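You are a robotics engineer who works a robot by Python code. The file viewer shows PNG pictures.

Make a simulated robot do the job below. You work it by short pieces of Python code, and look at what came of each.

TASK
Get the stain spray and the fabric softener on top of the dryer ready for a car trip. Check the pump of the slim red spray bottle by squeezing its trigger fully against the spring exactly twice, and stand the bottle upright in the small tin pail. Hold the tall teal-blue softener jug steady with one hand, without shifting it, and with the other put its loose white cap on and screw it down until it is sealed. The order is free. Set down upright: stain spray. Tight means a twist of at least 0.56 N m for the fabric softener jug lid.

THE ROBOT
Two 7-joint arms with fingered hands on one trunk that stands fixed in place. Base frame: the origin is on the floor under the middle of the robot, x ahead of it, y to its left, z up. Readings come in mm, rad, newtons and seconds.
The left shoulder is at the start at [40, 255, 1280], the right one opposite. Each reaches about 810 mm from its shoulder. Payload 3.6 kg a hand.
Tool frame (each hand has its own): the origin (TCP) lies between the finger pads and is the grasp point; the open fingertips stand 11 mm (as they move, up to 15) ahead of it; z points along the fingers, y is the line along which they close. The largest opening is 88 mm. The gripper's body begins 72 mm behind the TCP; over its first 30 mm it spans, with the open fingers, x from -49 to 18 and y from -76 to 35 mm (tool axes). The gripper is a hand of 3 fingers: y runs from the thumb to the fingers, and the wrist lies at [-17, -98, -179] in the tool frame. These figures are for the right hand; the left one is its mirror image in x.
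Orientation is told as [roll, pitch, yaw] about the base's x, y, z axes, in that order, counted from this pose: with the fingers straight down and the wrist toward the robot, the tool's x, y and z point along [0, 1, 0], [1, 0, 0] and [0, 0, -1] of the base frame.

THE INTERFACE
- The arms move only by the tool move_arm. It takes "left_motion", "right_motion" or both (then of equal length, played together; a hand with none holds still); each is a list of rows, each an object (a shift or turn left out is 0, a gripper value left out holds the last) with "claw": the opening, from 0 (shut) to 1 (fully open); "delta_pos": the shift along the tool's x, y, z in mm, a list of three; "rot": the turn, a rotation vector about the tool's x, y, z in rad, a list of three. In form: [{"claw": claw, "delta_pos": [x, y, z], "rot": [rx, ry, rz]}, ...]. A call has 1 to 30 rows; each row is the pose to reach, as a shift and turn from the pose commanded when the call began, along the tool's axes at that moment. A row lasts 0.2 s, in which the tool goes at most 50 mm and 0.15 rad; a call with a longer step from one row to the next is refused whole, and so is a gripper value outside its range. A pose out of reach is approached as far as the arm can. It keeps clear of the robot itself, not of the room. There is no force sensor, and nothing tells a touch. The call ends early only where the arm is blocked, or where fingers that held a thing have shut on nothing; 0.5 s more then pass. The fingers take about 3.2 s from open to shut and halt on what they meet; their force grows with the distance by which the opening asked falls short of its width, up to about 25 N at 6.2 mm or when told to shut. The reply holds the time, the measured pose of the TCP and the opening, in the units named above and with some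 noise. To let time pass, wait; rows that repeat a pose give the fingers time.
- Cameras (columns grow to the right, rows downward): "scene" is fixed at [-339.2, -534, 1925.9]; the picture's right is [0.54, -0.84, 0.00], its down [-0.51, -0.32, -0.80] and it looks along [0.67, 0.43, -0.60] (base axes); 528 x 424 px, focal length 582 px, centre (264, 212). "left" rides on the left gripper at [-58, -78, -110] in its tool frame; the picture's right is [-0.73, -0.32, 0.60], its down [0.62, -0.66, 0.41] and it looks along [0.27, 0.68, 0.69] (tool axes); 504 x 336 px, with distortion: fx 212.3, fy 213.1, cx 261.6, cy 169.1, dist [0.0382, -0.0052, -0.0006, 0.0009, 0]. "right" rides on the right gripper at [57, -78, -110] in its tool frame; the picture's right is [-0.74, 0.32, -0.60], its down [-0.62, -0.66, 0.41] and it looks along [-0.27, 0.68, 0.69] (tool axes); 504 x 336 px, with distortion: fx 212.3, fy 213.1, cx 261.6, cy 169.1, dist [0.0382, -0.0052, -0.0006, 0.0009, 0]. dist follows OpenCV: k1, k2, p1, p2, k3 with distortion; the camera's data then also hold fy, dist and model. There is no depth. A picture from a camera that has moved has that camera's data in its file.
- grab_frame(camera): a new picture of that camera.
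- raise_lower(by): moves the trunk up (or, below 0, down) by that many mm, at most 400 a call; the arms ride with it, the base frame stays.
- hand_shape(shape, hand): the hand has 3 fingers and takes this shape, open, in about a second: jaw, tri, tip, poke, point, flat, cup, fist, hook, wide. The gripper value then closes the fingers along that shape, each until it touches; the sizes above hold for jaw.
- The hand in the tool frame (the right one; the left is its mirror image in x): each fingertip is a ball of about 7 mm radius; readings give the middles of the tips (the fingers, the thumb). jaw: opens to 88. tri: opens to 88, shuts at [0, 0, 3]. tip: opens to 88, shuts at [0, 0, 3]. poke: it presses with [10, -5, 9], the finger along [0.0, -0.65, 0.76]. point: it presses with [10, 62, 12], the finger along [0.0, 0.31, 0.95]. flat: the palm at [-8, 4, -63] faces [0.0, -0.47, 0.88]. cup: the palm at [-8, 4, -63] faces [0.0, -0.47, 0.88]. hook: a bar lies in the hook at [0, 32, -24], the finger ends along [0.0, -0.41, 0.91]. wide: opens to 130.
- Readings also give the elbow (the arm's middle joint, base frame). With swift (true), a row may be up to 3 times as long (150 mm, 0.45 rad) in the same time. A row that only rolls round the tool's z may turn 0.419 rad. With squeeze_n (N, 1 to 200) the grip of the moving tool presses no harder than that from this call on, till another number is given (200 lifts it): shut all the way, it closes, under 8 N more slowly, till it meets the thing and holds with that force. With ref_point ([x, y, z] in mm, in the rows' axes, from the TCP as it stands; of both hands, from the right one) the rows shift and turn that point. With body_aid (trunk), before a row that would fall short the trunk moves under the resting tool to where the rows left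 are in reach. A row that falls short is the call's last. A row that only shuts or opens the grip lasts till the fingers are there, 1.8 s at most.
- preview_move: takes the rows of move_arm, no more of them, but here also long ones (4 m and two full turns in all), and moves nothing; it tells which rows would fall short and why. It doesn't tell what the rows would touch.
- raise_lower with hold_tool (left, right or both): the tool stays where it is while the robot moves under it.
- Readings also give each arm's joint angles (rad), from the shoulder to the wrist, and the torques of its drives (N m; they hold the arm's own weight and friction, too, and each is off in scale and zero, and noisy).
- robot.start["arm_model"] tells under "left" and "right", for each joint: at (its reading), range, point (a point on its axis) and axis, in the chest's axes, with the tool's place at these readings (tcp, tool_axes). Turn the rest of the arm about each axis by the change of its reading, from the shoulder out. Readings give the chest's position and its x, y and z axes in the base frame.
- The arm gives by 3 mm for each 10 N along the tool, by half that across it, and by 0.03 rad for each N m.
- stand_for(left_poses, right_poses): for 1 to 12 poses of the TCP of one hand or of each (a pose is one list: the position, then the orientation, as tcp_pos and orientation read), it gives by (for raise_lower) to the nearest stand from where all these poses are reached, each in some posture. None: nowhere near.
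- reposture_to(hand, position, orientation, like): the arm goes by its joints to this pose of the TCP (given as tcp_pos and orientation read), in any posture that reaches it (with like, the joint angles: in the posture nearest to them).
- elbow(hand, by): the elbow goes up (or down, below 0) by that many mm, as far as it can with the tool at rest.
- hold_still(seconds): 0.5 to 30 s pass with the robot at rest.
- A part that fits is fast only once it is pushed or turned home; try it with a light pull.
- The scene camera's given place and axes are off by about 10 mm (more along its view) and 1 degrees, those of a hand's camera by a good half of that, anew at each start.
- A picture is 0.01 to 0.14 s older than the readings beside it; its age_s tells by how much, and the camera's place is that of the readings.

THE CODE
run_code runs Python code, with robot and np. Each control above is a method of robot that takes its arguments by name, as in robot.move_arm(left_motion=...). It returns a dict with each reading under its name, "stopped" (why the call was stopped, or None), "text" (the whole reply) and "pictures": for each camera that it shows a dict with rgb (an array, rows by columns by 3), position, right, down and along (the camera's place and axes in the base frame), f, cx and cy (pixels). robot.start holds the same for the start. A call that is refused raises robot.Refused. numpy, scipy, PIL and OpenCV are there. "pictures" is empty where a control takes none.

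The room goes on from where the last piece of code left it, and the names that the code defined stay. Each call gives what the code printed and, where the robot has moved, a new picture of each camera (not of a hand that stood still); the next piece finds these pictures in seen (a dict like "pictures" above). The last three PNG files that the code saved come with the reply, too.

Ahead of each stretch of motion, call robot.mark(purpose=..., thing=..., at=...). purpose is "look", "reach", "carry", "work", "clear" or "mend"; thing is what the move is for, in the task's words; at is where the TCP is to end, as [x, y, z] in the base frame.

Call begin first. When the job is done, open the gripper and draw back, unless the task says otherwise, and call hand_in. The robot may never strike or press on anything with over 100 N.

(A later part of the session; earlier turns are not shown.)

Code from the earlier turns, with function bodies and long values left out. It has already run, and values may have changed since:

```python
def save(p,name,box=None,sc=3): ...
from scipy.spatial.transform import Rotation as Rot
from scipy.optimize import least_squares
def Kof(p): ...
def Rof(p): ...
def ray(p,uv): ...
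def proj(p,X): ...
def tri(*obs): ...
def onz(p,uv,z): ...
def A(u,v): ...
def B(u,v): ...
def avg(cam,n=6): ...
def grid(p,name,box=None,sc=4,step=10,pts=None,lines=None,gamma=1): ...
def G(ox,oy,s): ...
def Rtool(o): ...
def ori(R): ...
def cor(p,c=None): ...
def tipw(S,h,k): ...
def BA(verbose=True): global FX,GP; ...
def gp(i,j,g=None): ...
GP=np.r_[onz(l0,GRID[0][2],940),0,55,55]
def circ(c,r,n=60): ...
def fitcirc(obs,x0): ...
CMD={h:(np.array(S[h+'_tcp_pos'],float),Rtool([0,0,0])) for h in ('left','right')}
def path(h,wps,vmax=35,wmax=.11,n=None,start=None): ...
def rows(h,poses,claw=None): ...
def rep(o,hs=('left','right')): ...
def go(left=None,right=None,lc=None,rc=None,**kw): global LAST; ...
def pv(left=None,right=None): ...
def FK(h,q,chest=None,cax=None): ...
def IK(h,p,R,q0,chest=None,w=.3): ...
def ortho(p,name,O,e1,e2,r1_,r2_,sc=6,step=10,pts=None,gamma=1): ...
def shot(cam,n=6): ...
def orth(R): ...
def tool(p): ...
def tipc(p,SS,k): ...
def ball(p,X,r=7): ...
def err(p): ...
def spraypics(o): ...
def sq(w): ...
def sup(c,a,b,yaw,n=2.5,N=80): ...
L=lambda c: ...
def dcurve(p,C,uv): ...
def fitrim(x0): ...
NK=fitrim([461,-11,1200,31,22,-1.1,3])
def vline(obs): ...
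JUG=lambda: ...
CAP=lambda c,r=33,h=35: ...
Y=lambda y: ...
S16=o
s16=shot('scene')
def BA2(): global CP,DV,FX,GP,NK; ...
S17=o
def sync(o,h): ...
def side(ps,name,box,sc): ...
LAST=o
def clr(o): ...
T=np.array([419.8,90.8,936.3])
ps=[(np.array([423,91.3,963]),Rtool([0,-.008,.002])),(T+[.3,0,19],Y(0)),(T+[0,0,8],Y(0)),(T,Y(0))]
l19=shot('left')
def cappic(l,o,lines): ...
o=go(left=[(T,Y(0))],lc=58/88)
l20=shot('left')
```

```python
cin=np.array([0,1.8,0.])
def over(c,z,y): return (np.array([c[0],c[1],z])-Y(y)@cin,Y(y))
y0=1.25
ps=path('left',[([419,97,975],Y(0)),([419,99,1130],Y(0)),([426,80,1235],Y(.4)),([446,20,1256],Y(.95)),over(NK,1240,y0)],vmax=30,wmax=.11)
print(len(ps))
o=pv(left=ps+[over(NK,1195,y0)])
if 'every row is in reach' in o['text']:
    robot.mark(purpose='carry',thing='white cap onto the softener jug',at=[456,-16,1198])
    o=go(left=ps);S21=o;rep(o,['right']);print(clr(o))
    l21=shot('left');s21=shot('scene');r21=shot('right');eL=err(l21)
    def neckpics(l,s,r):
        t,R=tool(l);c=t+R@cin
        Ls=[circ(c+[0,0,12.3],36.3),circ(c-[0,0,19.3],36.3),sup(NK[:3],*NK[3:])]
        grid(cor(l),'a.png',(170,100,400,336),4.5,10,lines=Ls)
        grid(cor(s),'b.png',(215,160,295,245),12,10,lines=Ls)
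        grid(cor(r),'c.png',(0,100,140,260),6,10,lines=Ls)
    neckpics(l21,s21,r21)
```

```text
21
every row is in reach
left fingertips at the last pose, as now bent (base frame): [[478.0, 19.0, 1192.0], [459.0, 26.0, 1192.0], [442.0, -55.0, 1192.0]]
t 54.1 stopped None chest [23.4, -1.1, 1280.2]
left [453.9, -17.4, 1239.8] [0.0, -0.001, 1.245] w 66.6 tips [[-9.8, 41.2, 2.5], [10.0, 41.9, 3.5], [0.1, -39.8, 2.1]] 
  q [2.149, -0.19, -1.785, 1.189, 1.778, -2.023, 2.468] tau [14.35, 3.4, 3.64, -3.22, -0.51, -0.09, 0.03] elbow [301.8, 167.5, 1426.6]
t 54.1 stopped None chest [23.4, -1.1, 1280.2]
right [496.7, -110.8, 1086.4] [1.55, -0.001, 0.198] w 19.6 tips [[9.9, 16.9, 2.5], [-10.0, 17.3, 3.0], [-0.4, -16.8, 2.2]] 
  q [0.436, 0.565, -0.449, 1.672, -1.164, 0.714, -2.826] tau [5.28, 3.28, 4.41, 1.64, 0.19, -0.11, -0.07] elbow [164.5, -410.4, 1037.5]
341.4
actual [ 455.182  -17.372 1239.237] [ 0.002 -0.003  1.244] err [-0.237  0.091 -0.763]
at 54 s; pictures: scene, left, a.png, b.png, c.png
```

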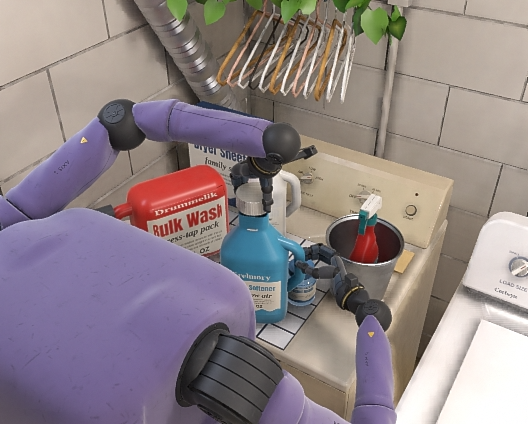

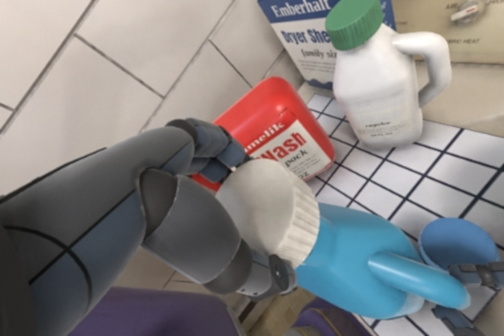

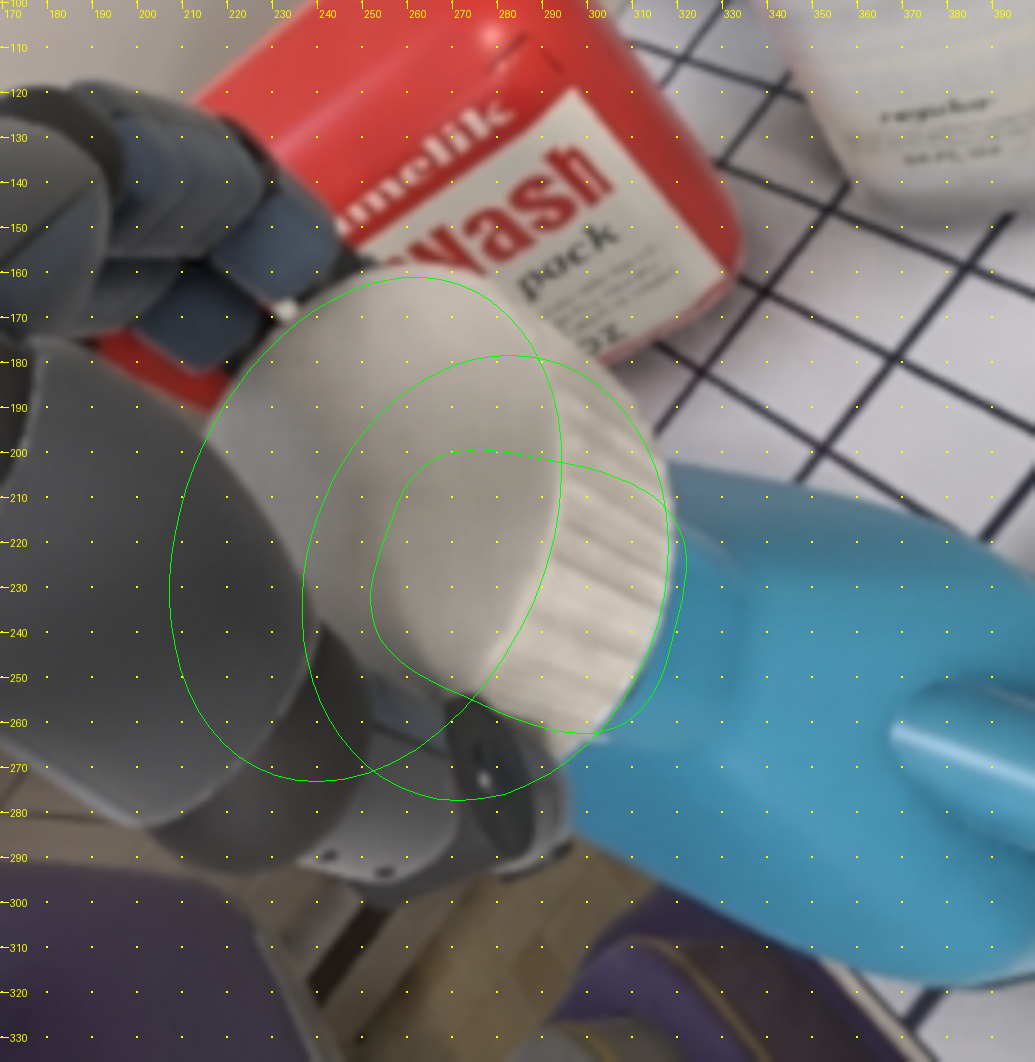

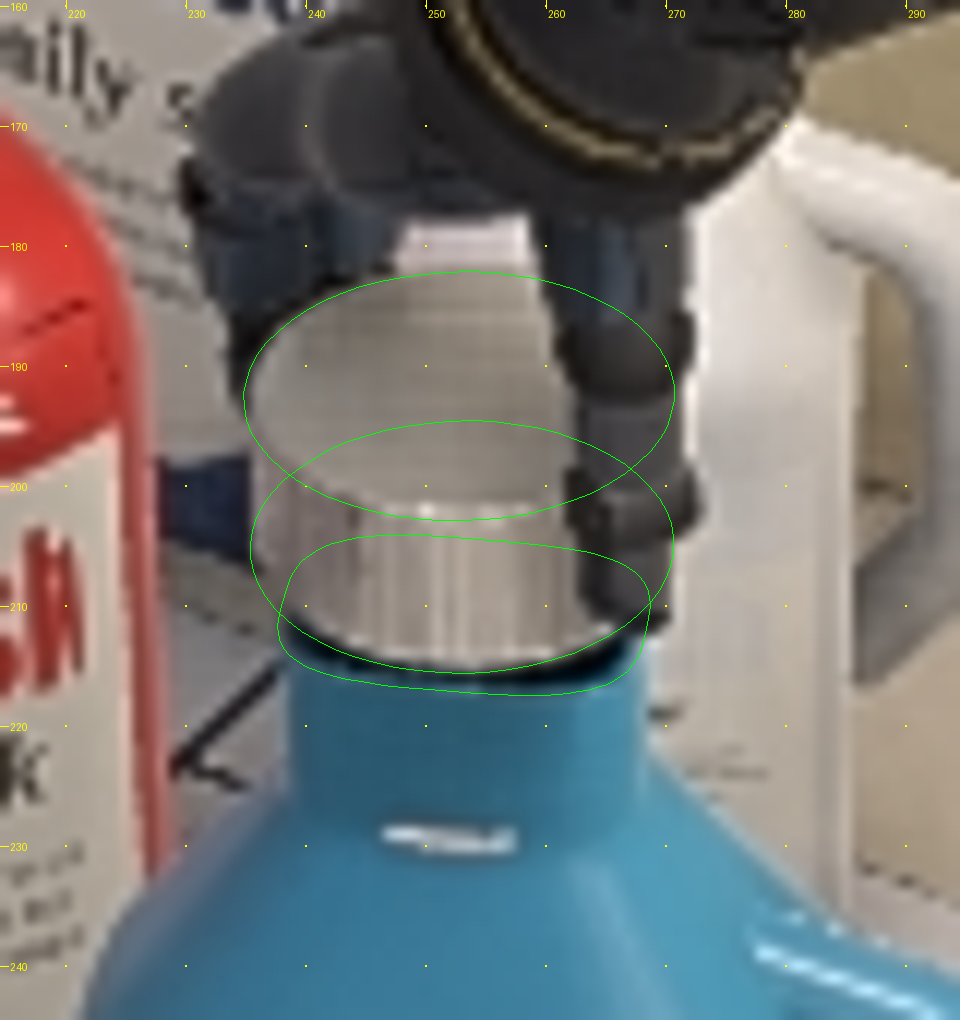

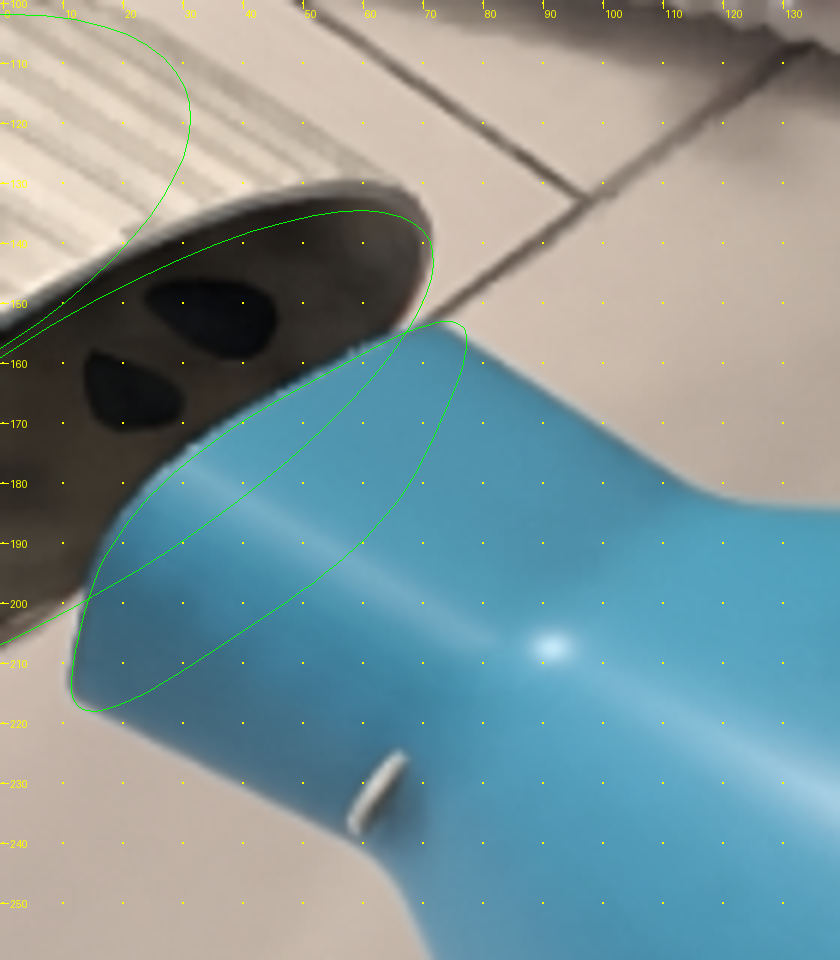

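```python
gL=G(170,100,4.5);gS=G(215,160,12);gR=G(0,100,6)
bot=[(cor(r21),[gR(*q) for q in [(0,325),(130,243),(250,196),(350,178),(410,190),(433,240),(415,305),(3,645),(50,615)]],1),
(cor(l21),[gL(*q) for q in [(668,465),(676,550),(655,650),(610,725),(570,765)]],1),(cor(s21),[gS(*q) for q in [(252,545),(300,625),(380,660),(470,672),(560,660),(610,635)]],.4)]
top=[(cor(l21),[gL(*q) for q in [(400,263),(300,315),(215,410),(555,470),(530,600),(480,690)]],1),(cor(s21),[gS(*q) for q in [(250,400),(300,470),(440,510),(540,503),(400,272)]],.5)]
def tc(x,h): return x[:3]+Rot.from_rotvec([x[3],x[4],0]).apply(circ([0,0,h],x[5],120))
s=least_squares(lambda x:np.concatenate([dcurve(p,tc(x,0),np.array(uv))/w for p,uv,w in bot]+[dcurve(p,tc(x,x[6]),np.array(uv))/w for p,uv,w in top]),[456,-16,1221,0,0,37,32],x_scale=[1,1,1,.02,.02,1,1]);print(s.x,np.round(s.fun,1))
side([s16,s21,{'rgb':np.clip(np.abs(s21['rgb']-s16['rgb'])*3,0,255)}],'a.png',(215,195,315,330),5)
```

```text
[ 457.537  -16.748 1220.988   -0.021   -0.031   36.888   32.437] [0.4 0.5 0.3 0.4 0.7 0.  0.1 0.7 0.4 0.2 0.5 0.5 0.5 0.1 1.2 0.3 0.1 0.5 1.  0.1 0.3 1.  0.4 0.8 0.3 0.8 0.8 1.1 0.9 0.2 1.1]
at 54 s; pictures: a.png
```

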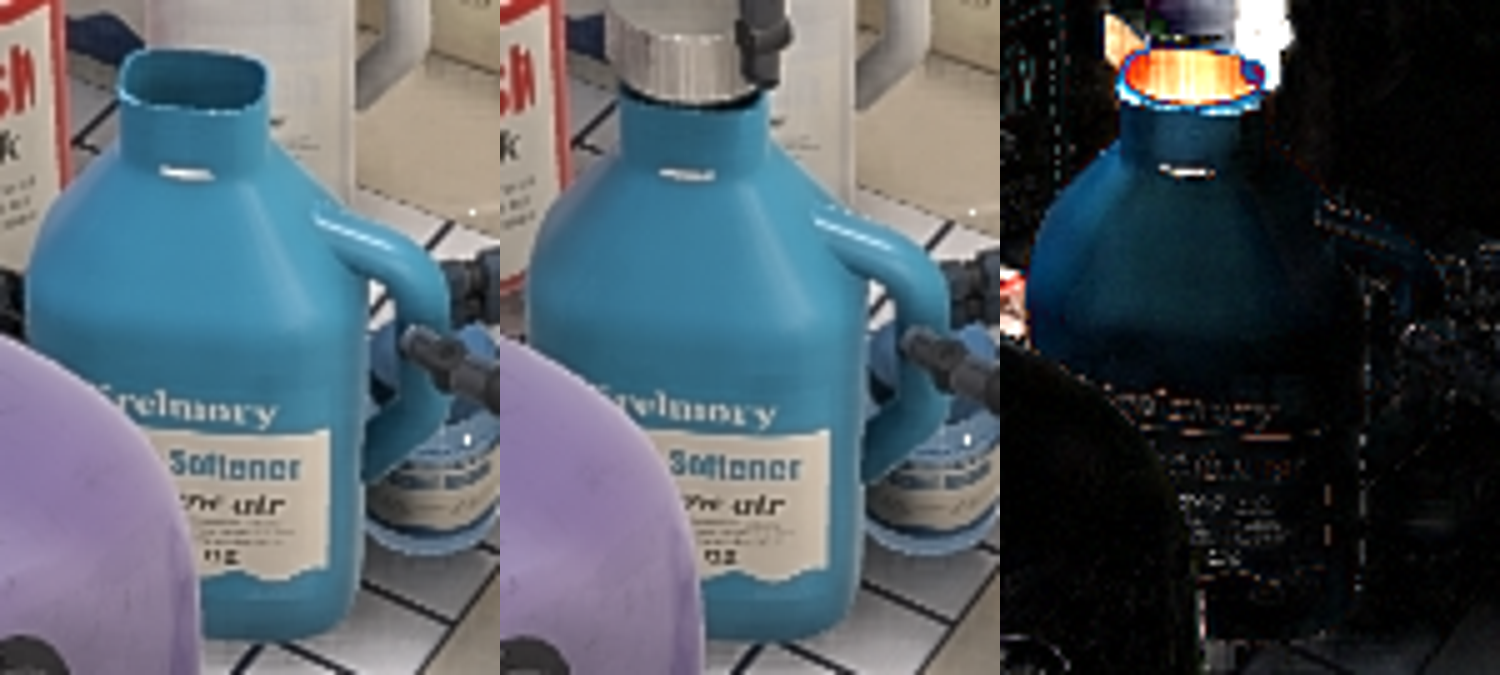

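```python
Rt=Rot.from_rotvec([.013,.020,0]).as_matrix()
pc,Rcur=CMD['left']
cmid=np.array([457.1,-16.4,1237.2])   # cap middle, in commanded coordinates
cloc=Rcur.T@(cmid-pc);print(cloc)
AX=np.array([455.7,-15.8])
def capat(zb,y):
    R=Rot.from_rotvec([0,0,y-y0]).as_matrix()@Rt@Rcur
    return (np.array([AX[0],AX[1],zb+16.2])-R@cloc,R)
ps=path('left',[capat(1211,y0),capat(1198.5,y0)],vmax=5)
o=go(left=ps);S22=o;rep(o,['right'])
l22=shot('left');s22=shot('scene');r22=shot('right');err(l22);neckpics(l22,s22,r22)
```

```text
[-1.26   1.539  2.8  ]
t 55.8 stopped None chest [23.6, -1.0, 1279.7]
left [454.6, -16.9, 1216.1] [0.024, -0.008, 1.254] w 66.6 tips [[-9.8, 41.2, 2.5], [10.0, 41.9, 3.5], [0.1, -39.8, 2.1]] 
  q [2.107, -0.194, -1.803, 1.208, 1.773, -2.014, 2.496] tau [15.38, 3.14, 3.94, -3.23, -0.49, -0.19, 0.06] elbow [307.0, 167.2, 1412.0]
t 55.8 stopped None chest [23.6, -1.0, 1279.7]
right [496.9, -110.8, 1086.4] [1.55, -0.001, 0.198] w 19.6 tips [[9.9, 16.9, 2.5], [-10.0, 17.3, 3.0], [-0.4, -16.8, 2.2]] 
  q [0.436, 0.565, -0.449, 1.672, -1.164, 0.714, -2.824] tau [5.23, 3.73, 4.32, 2.07, 0.17, -0.11, -0.08] elbow [164.5, -410.4, 1037.5]
actual [ 452.72   -17.303 1215.917] [ 0.026 -0.009  1.252] err [-1.355 -0.404 -1.602]
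at 56 s; pictures: scene, left, a.png, b.png, c.png
```

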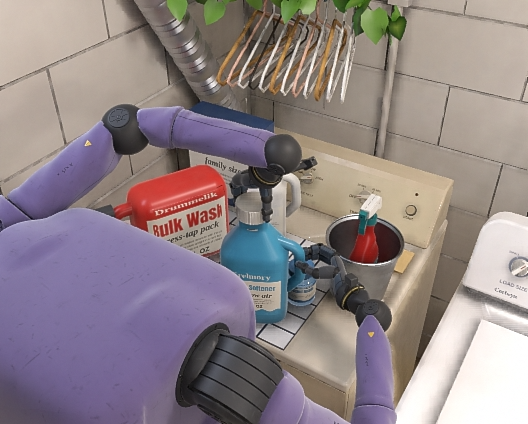

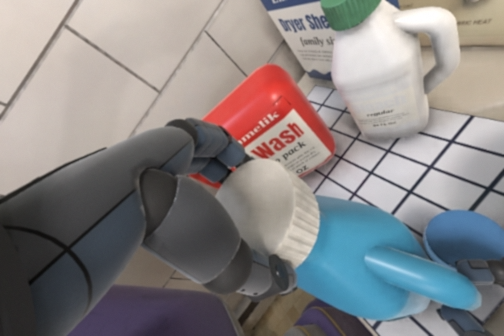

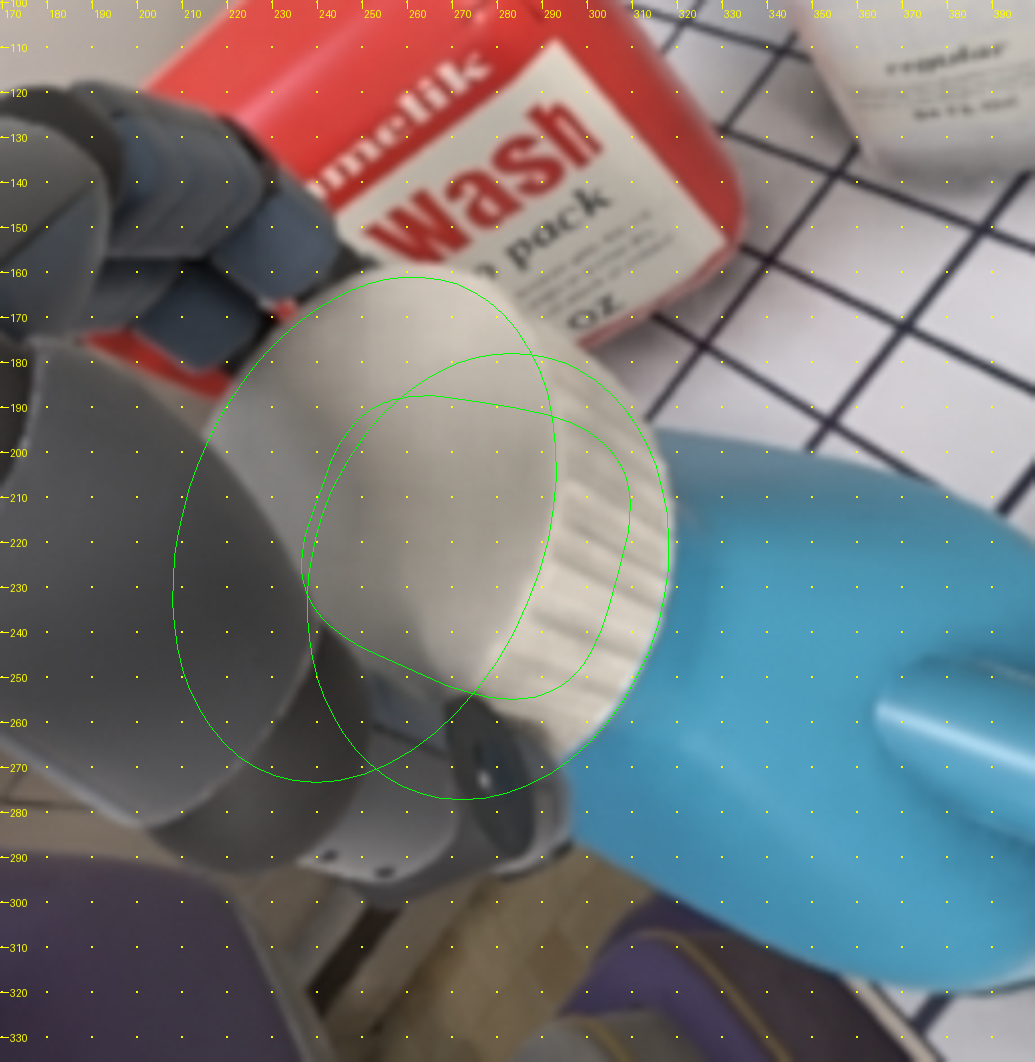

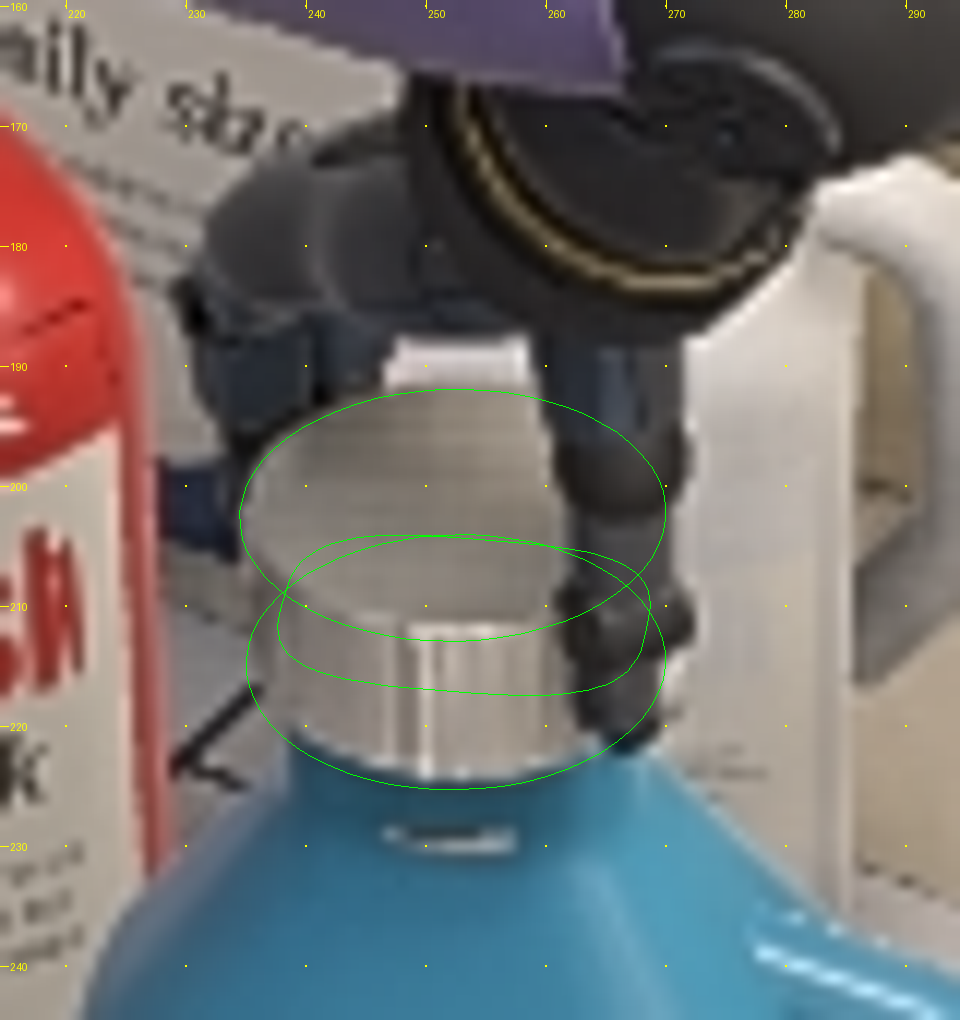

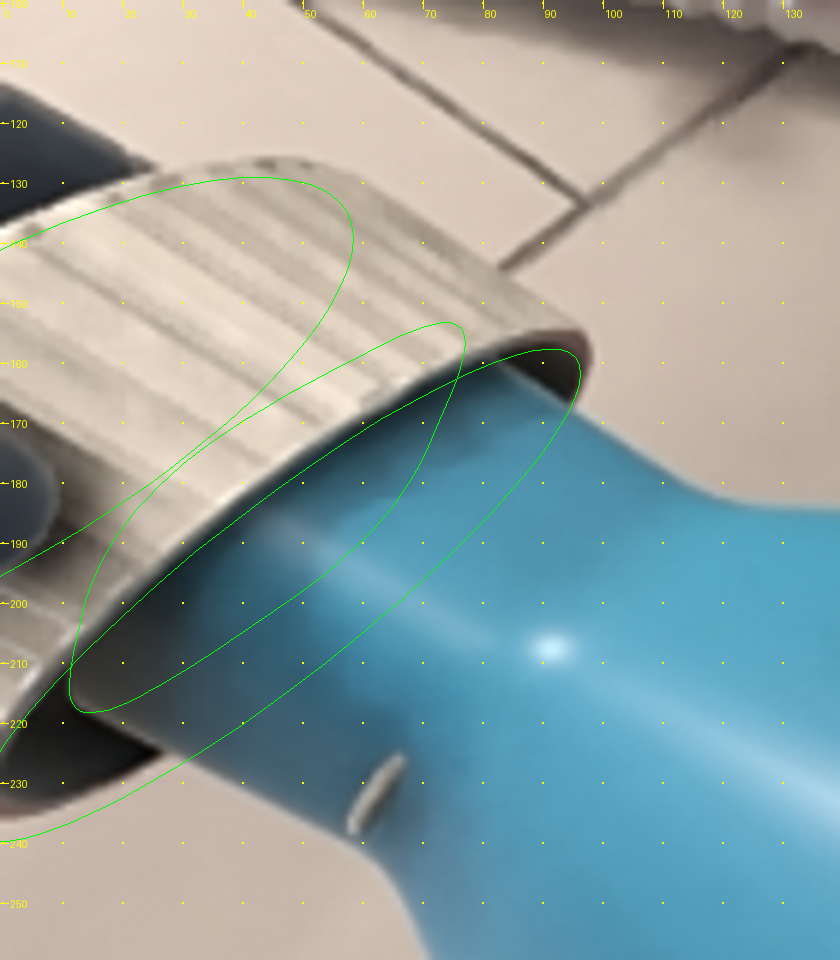

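```python
ps=path('left',[capat(1179.5,y0)],vmax=5)
o=go(left=ps);S23=o;rep(o,['right'])
l23=shot('left');s23=shot('scene');r23=shot('right');err(l23);neckpics(l23,s23,r23);print(CMD['left'][0])
```

```text
t 57.2 stopped None chest [23.4, -1.1, 1279.7]
left [453.7, -17.3, 1199.7] [0.022, -0.009, 1.253] w 66.6 tips [[-9.8, 41.2, 2.5], [9.9, 41.1, 2.8], [0.1, -39.8, 2.1]] 
  q [2.054, -0.188, -1.789, 1.232, 1.73, -2.016, 2.531] tau [14.78, 2.08, 3.76, -3.29, -0.3, 0.04, 0.06] elbow [314.8, 169.3, 1400.6]
t 57.2 stopped None chest [23.4, -1.1, 1279.7]
right [496.7, -111.0, 1086.5] [1.548, -0.001, 0.198] w 19.6 tips [[9.9, 16.9, 2.5], [-10.0, 17.3, 3.0], [-0.4, -16.8, 2.2]] 
  q [0.436, 0.567, -0.449, 1.672, -1.166, 0.714, -2.824] tau [5.17, 3.17, 4.26, 1.67, 0.3, -0.04, -0.16] elbow [164.5, -410.4, 1037.5]
actual [ 452.388  -16.001 1199.37 ] [ 0.022 -0.013  1.254] err [-1.687  0.899  0.851]
[ 454.075  -16.9   1198.519]
at 57 s; pictures: scene, left, a.png, b.png, c.png
```

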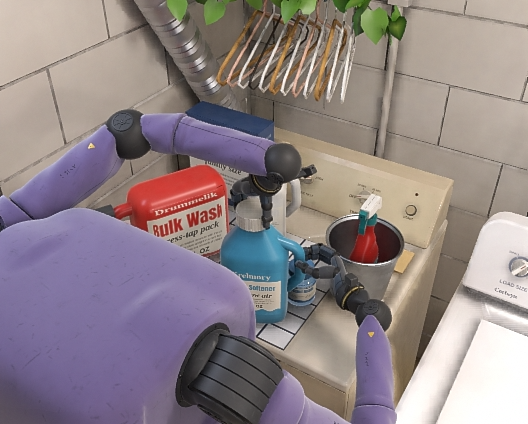

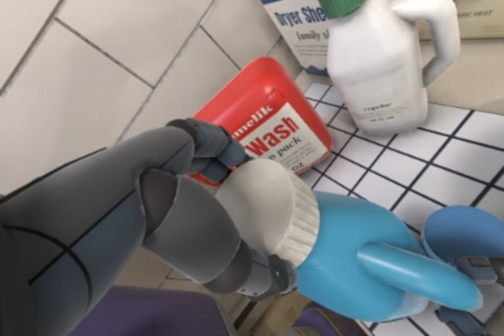

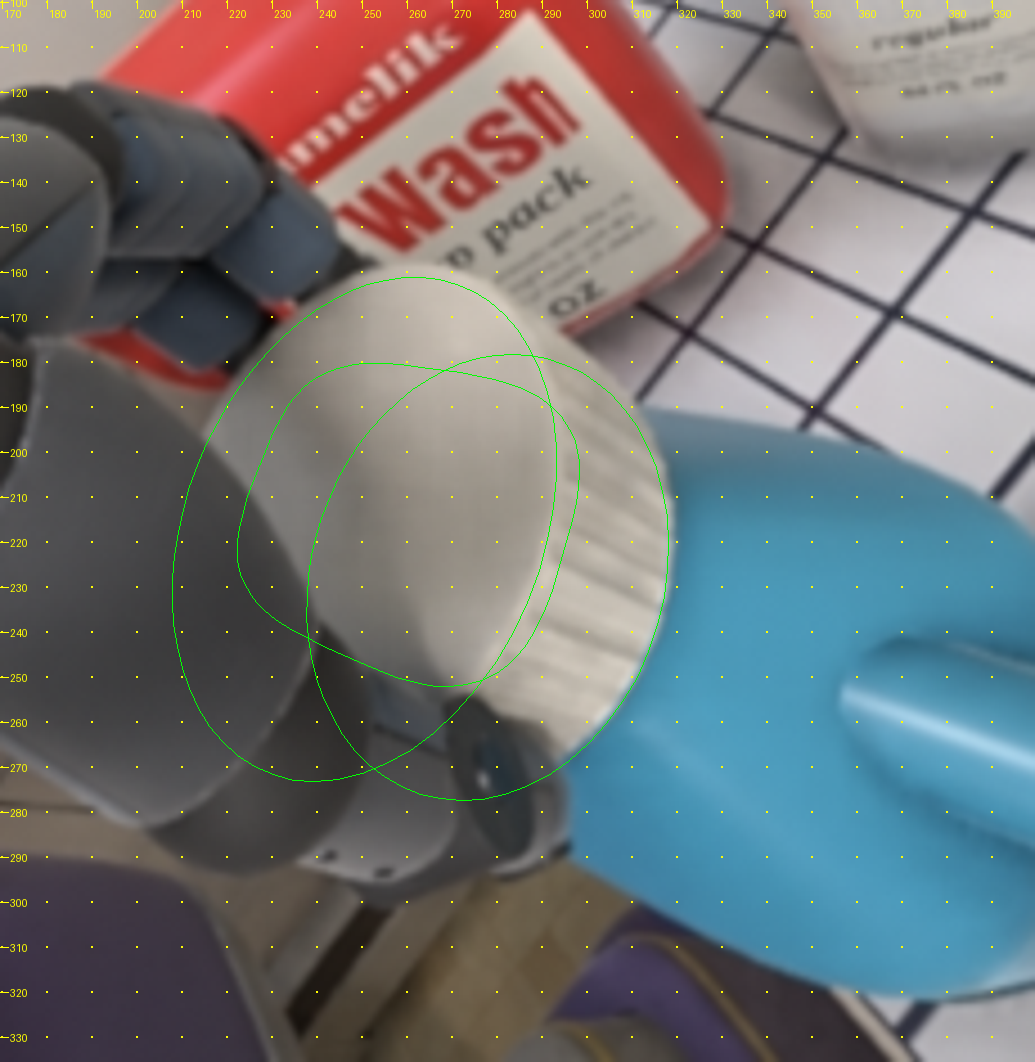

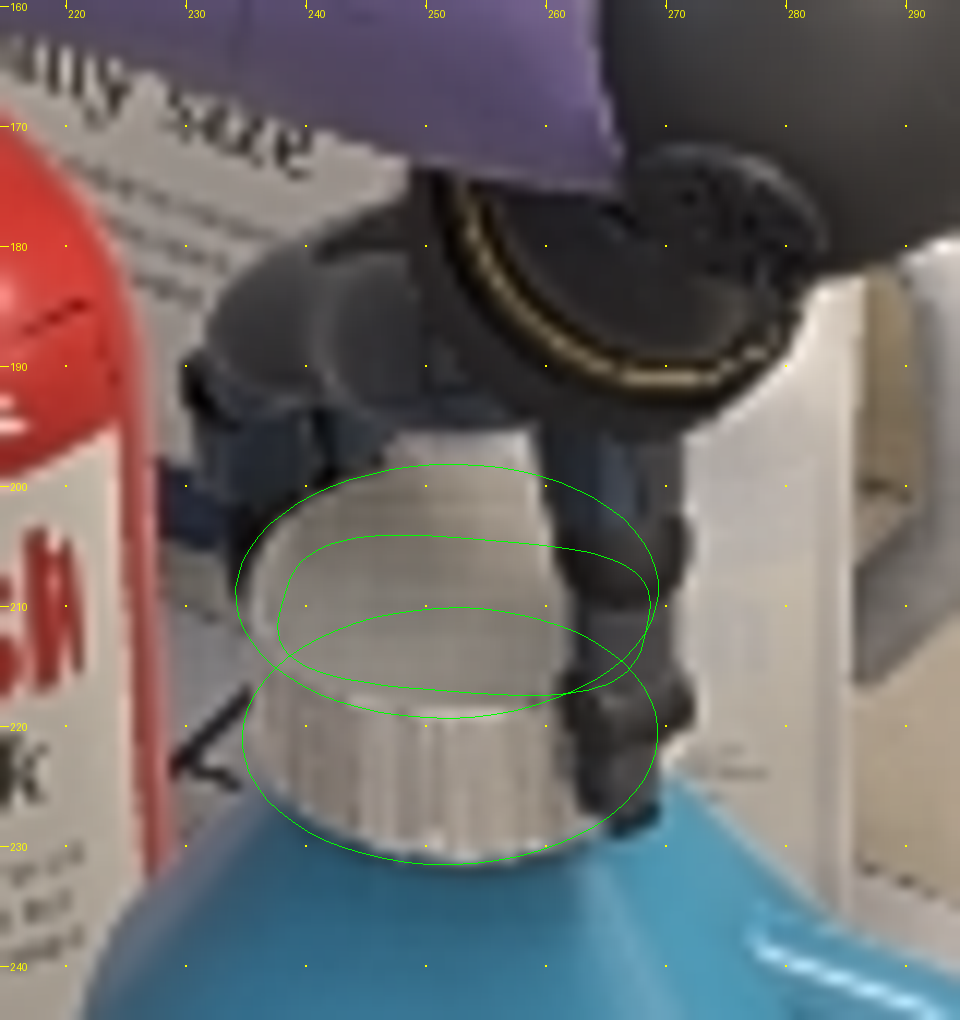

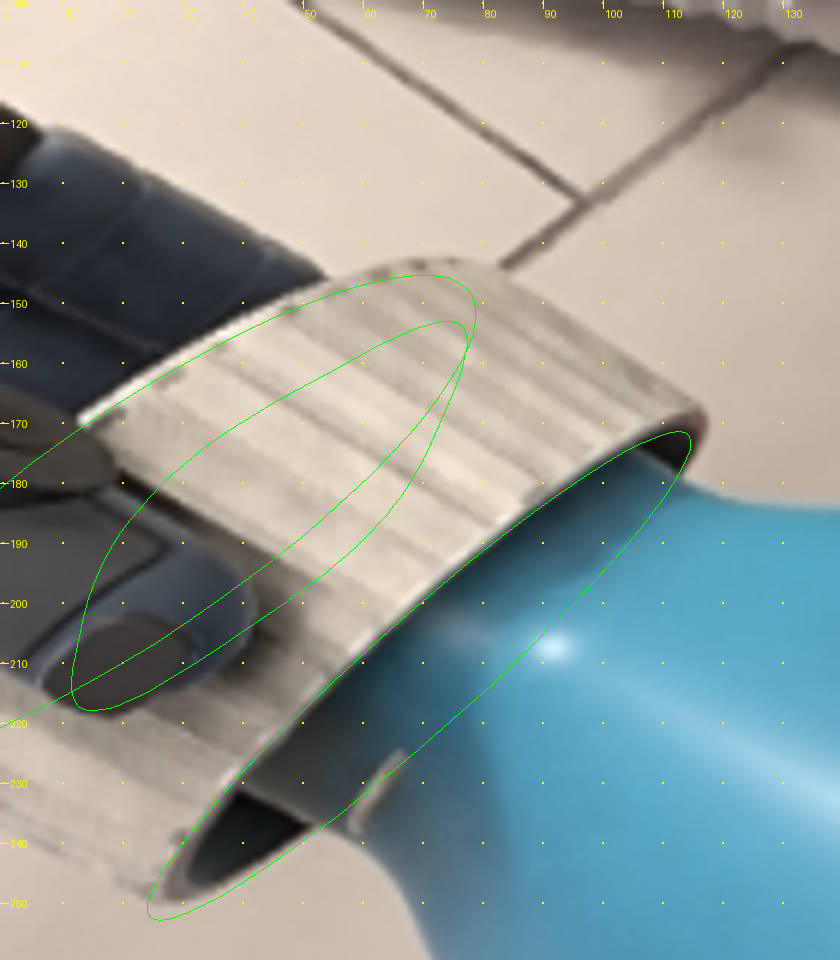

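```python
robot.mark(purpose='work',thing='screw the white cap onto the softener jug',at=[456,-16,1194])
def zb(y): return 1177.5-.55*(y0-y)
ys=np.r_[y0-.06,np.linspace(y0-.18,-.5,13)]
ps=[capat(1177.7,y0)]+[capat(zb(y),y) for y in ys]
o=pv(left=ps+[capat(zb(y),y) for y in np.arange(-.7,-3,-.2)])
o=go(left=ps,lc=0.55);S24=o;rep(o,['right'])
REF=lambda:[circ([AX[0],AX[1],z],36.9) for z in (1175,1180)]
def neckpics(l,s,r):
    grid(cor(l),'a.png',None,2.5,20,lines=REF())
    grid(cor(s),'b.png',(205,170,345,335),6,10,lines=REF()[:1]+[sup([NK[0],NK[1],925],75,51,NK[5],3.2)])
    grid(cor(r),'c.png',(0,120,300,300),5,10,lines=REF())
l24=shot('left');s24=shot('scene');r24=shot('right');err(l24);neckpics(l24,s24,r24);print(CMD['left'][0],ori(CMD['left'][1]))
```

```text
left hand would fall short: row 22, 23, 24, 25, 26, 27 (row 22: joint 2, 6 at its end (1 is at the shoulder); short by 2.0 mm and 2.426 rad; another posture of the arm reaches the last pose; with body_aid the robot looks for a place from which the rows are in reach)
left fingertips at the last pose, as now bent (base frame): [[415.0, -17.0, 1191.0], [419.0, -36.0, 1191.0], [496.0, -7.0, 1191.0]]
t 60.8 stopped None chest [22.6, -1.0, 1279.6]
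left [454.8, -12.6, 1197.1] [0.023, -0.013, -0.501] w 66.5 tips [[-9.8, 41.2, 2.5], [9.9, 41.1, 2.8], [0.1, -39.8, 2.1]] 
  q [1.955, 0.346, -1.62, 1.878, 1.29, -1.236, 1.126] tau [13.57, 0.16, 4.14, -1.74, -0.03, 0.32, -0.01] elbow [327.5, 332.2, 1376.6]
t 60.8 stopped None chest [22.6, -1.0, 1279.6]
right [496.7, -110.9, 1086.5] [1.548, -0.001, 0.198] w 19.5 tips [[9.9, 16.9, 2.5], [-10.0, 17.3, 3.0], [-0.4, -16.8, 2.2]] 
  q [0.436, 0.567, -0.447, 1.672, -1.164, 0.714, -2.826] tau [5.43, 2.89, 4.0, 1.93, 0.35, 0.04, -0.22] elbow [162.2, -411.8, 1040.7]
actual [ 454.373  -13.274 1197.449] [ 0.025 -0.014 -0.5  ] err [-0.535  0.731  1.893]
[ 454.908  -14.005 1195.557] [ 0.023 -0.006 -0.5  ]
at 61 s; pictures: scene, left, a.png, b.png, c.png
```

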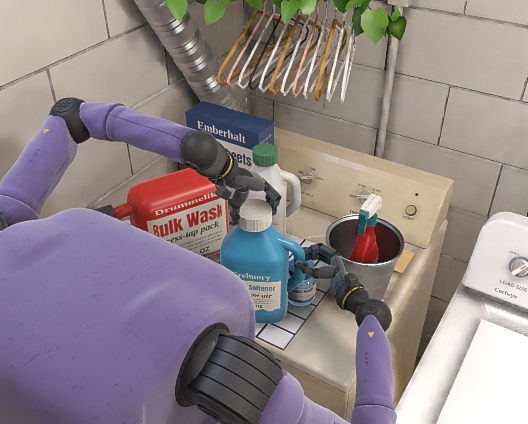

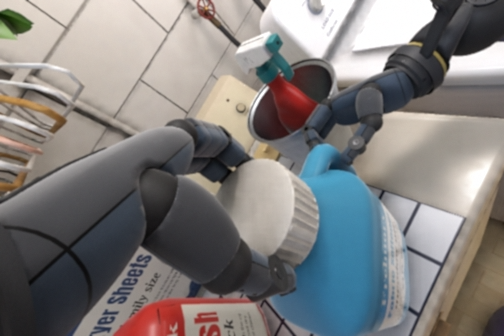

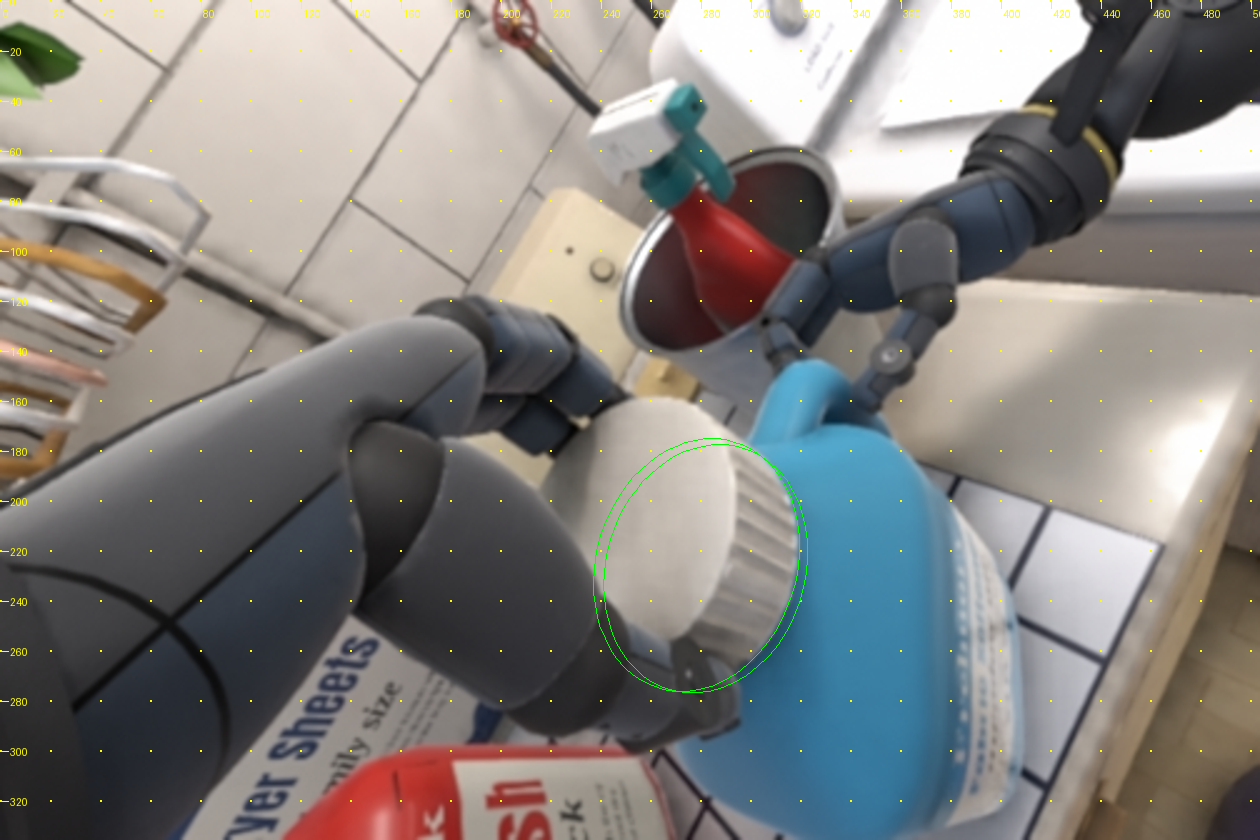

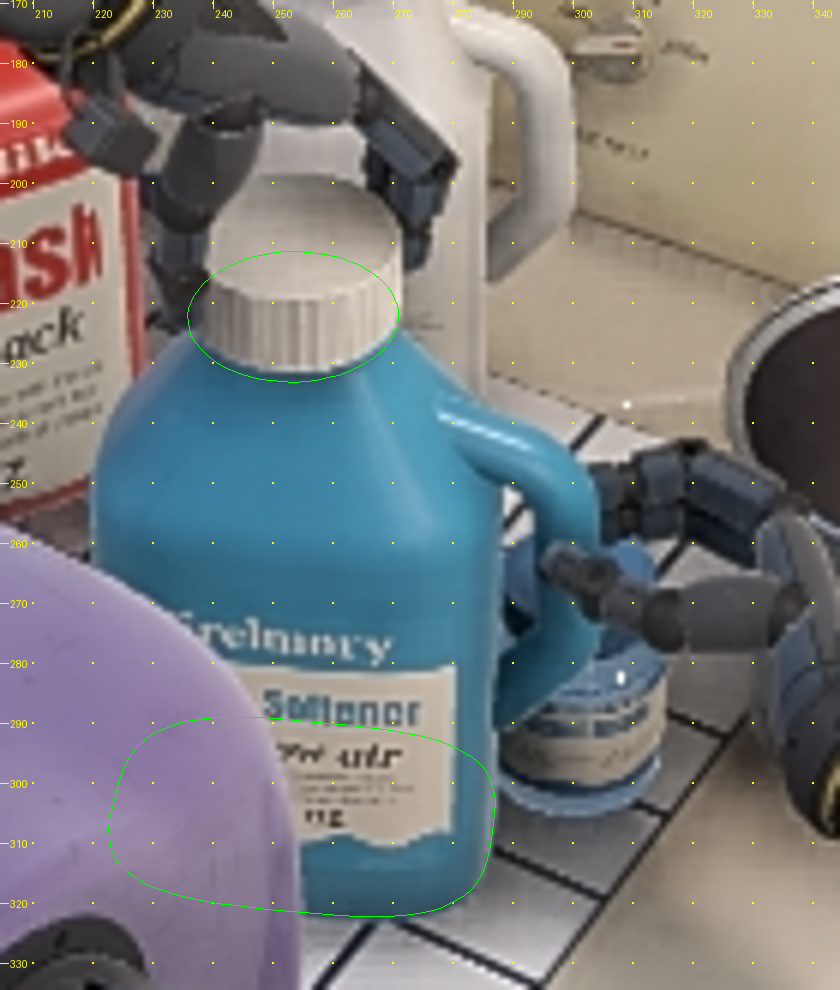

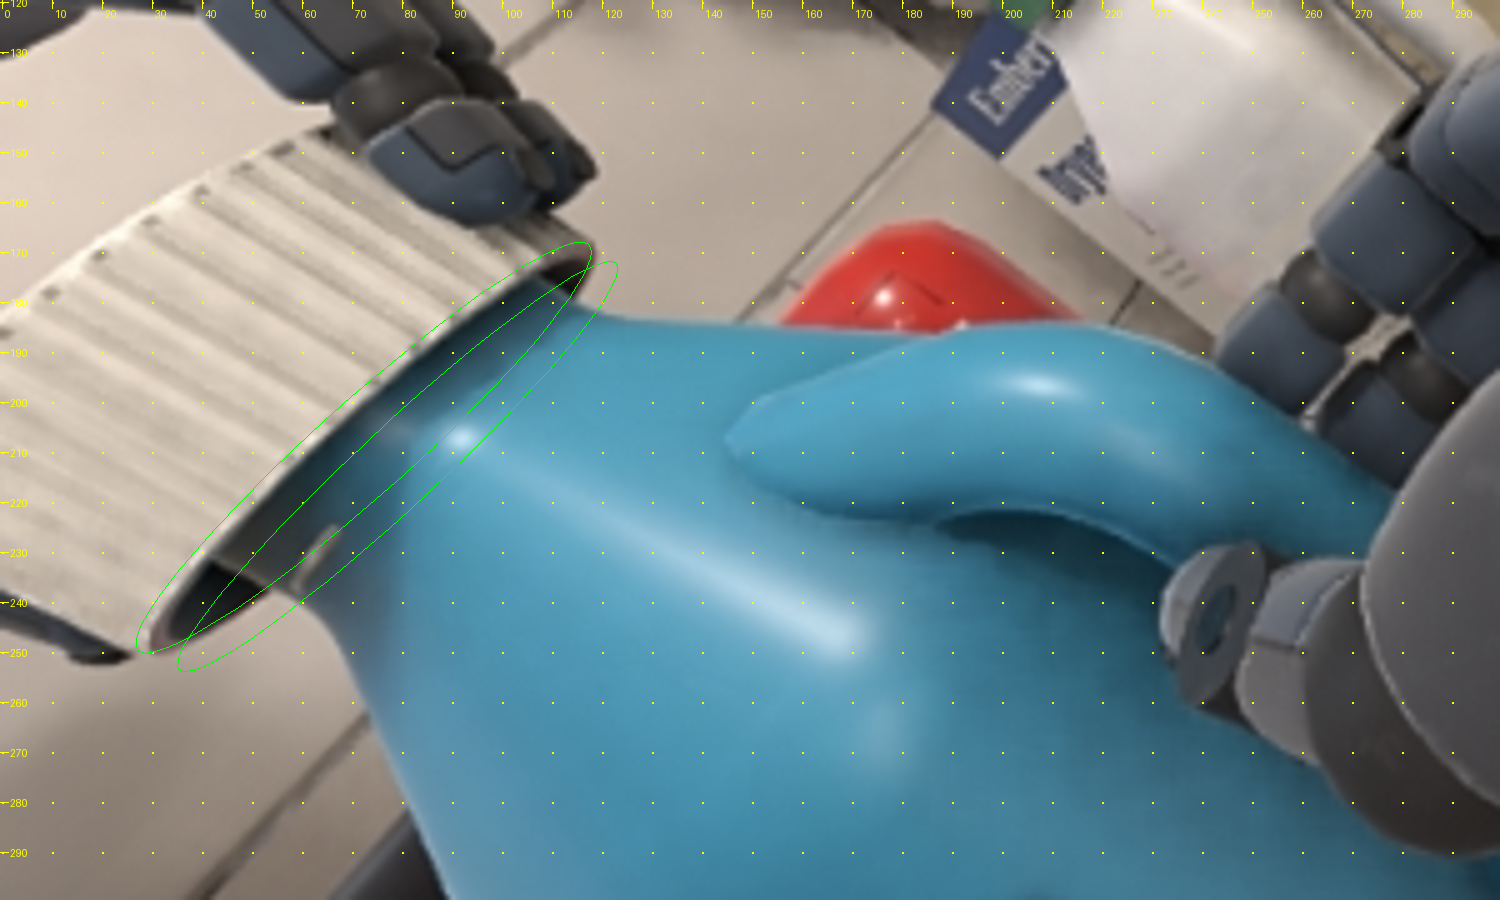

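```python
for ye,st in ((-1.8,.13),(-2.2,.13),(-2.6,.13),(-3.0,.13),(-3.0,.09)):
    ys=np.linspace(-.5,ye,int(np.ceil((-.5-ye)/st))+1)[1:]
    print(ye,st,len(ys));pv(left=[capat(zb(y),y) for y in ys])
q=np.array(LAST['left_joint angles'])
for y in np.arange(-.5,-3.1,-.2):
    q,e=IK('left',*capat(zb(y),y),q,w=1);print(round(y,1),q,round(e,1),FK('left',q)[2][3])
print(S24['text'])
```

```text
-1.8 0.13 10
every row is in reach
left fingertips at the last pose, as now bent (base frame): [[438.0, -52.0, 1191.0], [457.0, -57.0, 1192.0], [466.0, 25.0, 1191.0]]
-2.2 0.13 14
every row is in reach
left fingertips at the last pose, as now bent (base frame): [[425.0, -42.0, 1191.0], [441.0, -54.0, 1192.0], [480.0, 17.0, 1191.0]]
-2.6 0.13 17
every row is in reach
left fingertips at the last pose, as now bent (base frame): [[417.0, -28.0, 1191.0], [427.0, -46.0, 1191.0], [491.0, 5.0, 1191.0]]
-3.0 0.13 20
every row is in reach
left fingertips at the last pose, as now bent (base frame): [[415.0, -13.0, 1191.0], [417.0, -32.0, 1191.0], [496.0, -11.0, 1190.0]]
-3.0 0.09 28
every row is in reach
left fingertips at the last pose, as now bent (base frame): [[415.0, -13.0, 1191.0], [417.0, -32.0, 1191.0], [496.0, -11.0, 1190.0]]
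-0.5 [ 1.946  0.337 -1.625  1.854  1.292 -1.229  1.11 ] 0.0 [ 327.244  330.168 1374.6  ]
-0.7 [ 1.909  0.377 -1.596  1.836  1.355 -1.135  0.859] 0.0 [ 327.133  342.386 1363.839]
-0.9 [ 1.865  0.402 -1.558  1.797  1.454 -1.071  0.578] 0.0 [ 328.098  349.93  1351.436]
-1.1 [ 1.813  0.409 -1.507  1.738  1.576 -1.052  0.278] 0.0 [ 330.495  352.099 1337.506]
-1.3 [ 1.758  0.397 -1.448  1.661  1.703 -1.08  -0.022] 0.0 [ 334.117  348.527 1323.338]
-1.5 [ 1.71   0.366 -1.391  1.57   1.819 -1.15  -0.306] 0.0 [ 338.415  339.415 1310.998]
-1.7 [ 1.675  0.319 -1.343  1.465  1.916 -1.249 -0.566] 0.0 [ 342.821  325.44  1302.008]
-1.9 [ 1.654  0.259 -1.307  1.349  1.992 -1.368 -0.802] 0.0 [ 346.794  307.419 1296.875]
-2.1 [ 1.647  0.19  -1.284  1.224  2.047 -1.499 -1.021] 0.0 [ 349.778  286.085 1295.392]
-2.3 [ 1.651  0.113 -1.274  1.091  2.082 -1.636 -1.23 ] 0.0 [ 351.191  262.04  1297.011]
-2.5 [ 1.664  0.029 -1.273  0.952  2.097 -1.776 -1.436] 0.0 [ 350.459  235.787 1301.075]
-2.7 [ 1.685 -0.061 -1.283  0.806  2.093 -1.913 -1.647] 0.0 [ 347.03   207.743 1306.906]
-2.9 [ 1.75  -0.148 -1.421  0.654  2.176 -2.007 -1.9  ] 0.0 [ 339.717  179.972 1322.343]
clock: 60.8
left_tcp_pos: [454.8, -12.6, 1197.1]
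left_orientation: [0.023, -0.013, -0.501]
left_width: 66.5
left_shape: jaw
left_fingertips: [[-9.8, 41.2, 2.5], [9.9, 41.1, 2.8], [0.1, -39.8, 2.1]]
left_joint angles: [1.955, 0.346, -1.62, 1.878, 1.29, -1.236, 1.126]
left_joint torques: [13.57, 0.16, 4.14, -1.74, -0.03, 0.32, -0.01]
left_elbow: [327.5, 332.2, 1376.6]
right_tcp_pos: [496.7, -110.9, 1086.5]
right_orientation: [1.548, -0.001, 0.198]
right_width: 19.5
right_shape: jaw
right_fingertips: [[9.9, 16.9, 2.5], [-10.0, 17.3, 3.0], [-0.4, -16.8, 2.2]]
right_joint angles: [0.436, 0.567, -0.447, 1.672, -1.164, 0.714, -2.826]
right_joint torques: [5.43, 2.89, 4.0, 1.93, 0.35, 0.04, -0.22]
right_elbow: [162.2, -411.8, 1040.7]
left joints allow a turn about the tool's z of: [2.443, -2.443]
trunk travel left (down, up): [-422.0, 335.0]
chest position: [22.6, -1.0, 1279.6]
chest axes: [[0.9985, 0.0, -0.0548], [0.0, 1.0, 0.0006], [0.0548, -0.0006, 0.9985]]
at 61 s; pictures: scene
```

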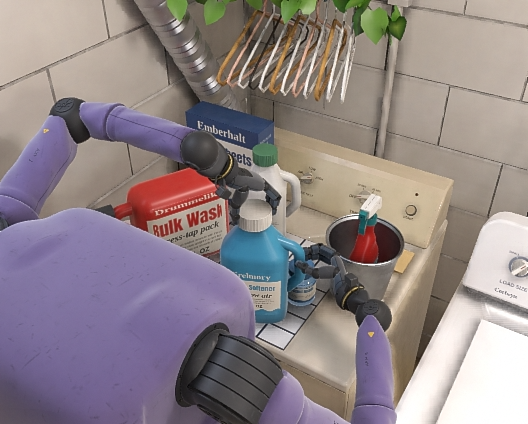

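```python
ys=np.linspace(-.5,-2.6,17)[1:]
o=go(left=[capat(zb(y),y) for y in ys]);S25=o;rep(o,['right'])
l25=shot('left');s25=shot('scene');r25=shot('right');err(l25);neckpics(l25,s25,r25);print(CMD['left'][0],ori(CMD['left'][1]))
```

```text
t 64.4 stopped None chest [22.7, -1.8, 1280.3]
left [457.6, -15.8, 1194.9] [0.021, -0.01, -2.597] w 65.4 tips [[-10.2, 40.4, 4.4], [9.6, 40.3, 3.9], [0.1, -39.8, 2.1]] 
  q [1.679, 0.007, -1.288, 0.925, 2.122, -1.827, -1.515] tau [15.58, 0.7, 3.07, 0.48, -0.06, -0.21, 0.03] elbow [351.2, 228.6, 1307.3]
t 64.4 stopped None chest [22.7, -1.8, 1280.3]
right [496.5, -110.5, 1086.5] [1.548, -0.001, 0.198] w 19.6 tips [[9.9, 16.9, 2.5], [-10.0, 17.3, 3.0], [-0.4, -16.8, 2.2]] 
  q [0.435, 0.565, -0.447, 1.672, -1.164, 0.714, -2.827] tau [5.79, 3.0, 4.62, 1.72, 0.13, -0.19, -0.1] elbow [165.8, -411.0, 1037.9]
actual [ 457.691  -15.773 1195.949] [ 0.023 -0.011 -2.597] err [0.041 0.249 1.548]
[ 457.649  -16.022 1194.402] [ 0.023 -0.006 -2.6  ]
at 64 s; pictures: scene, left, a.png, b.png, c.png
```

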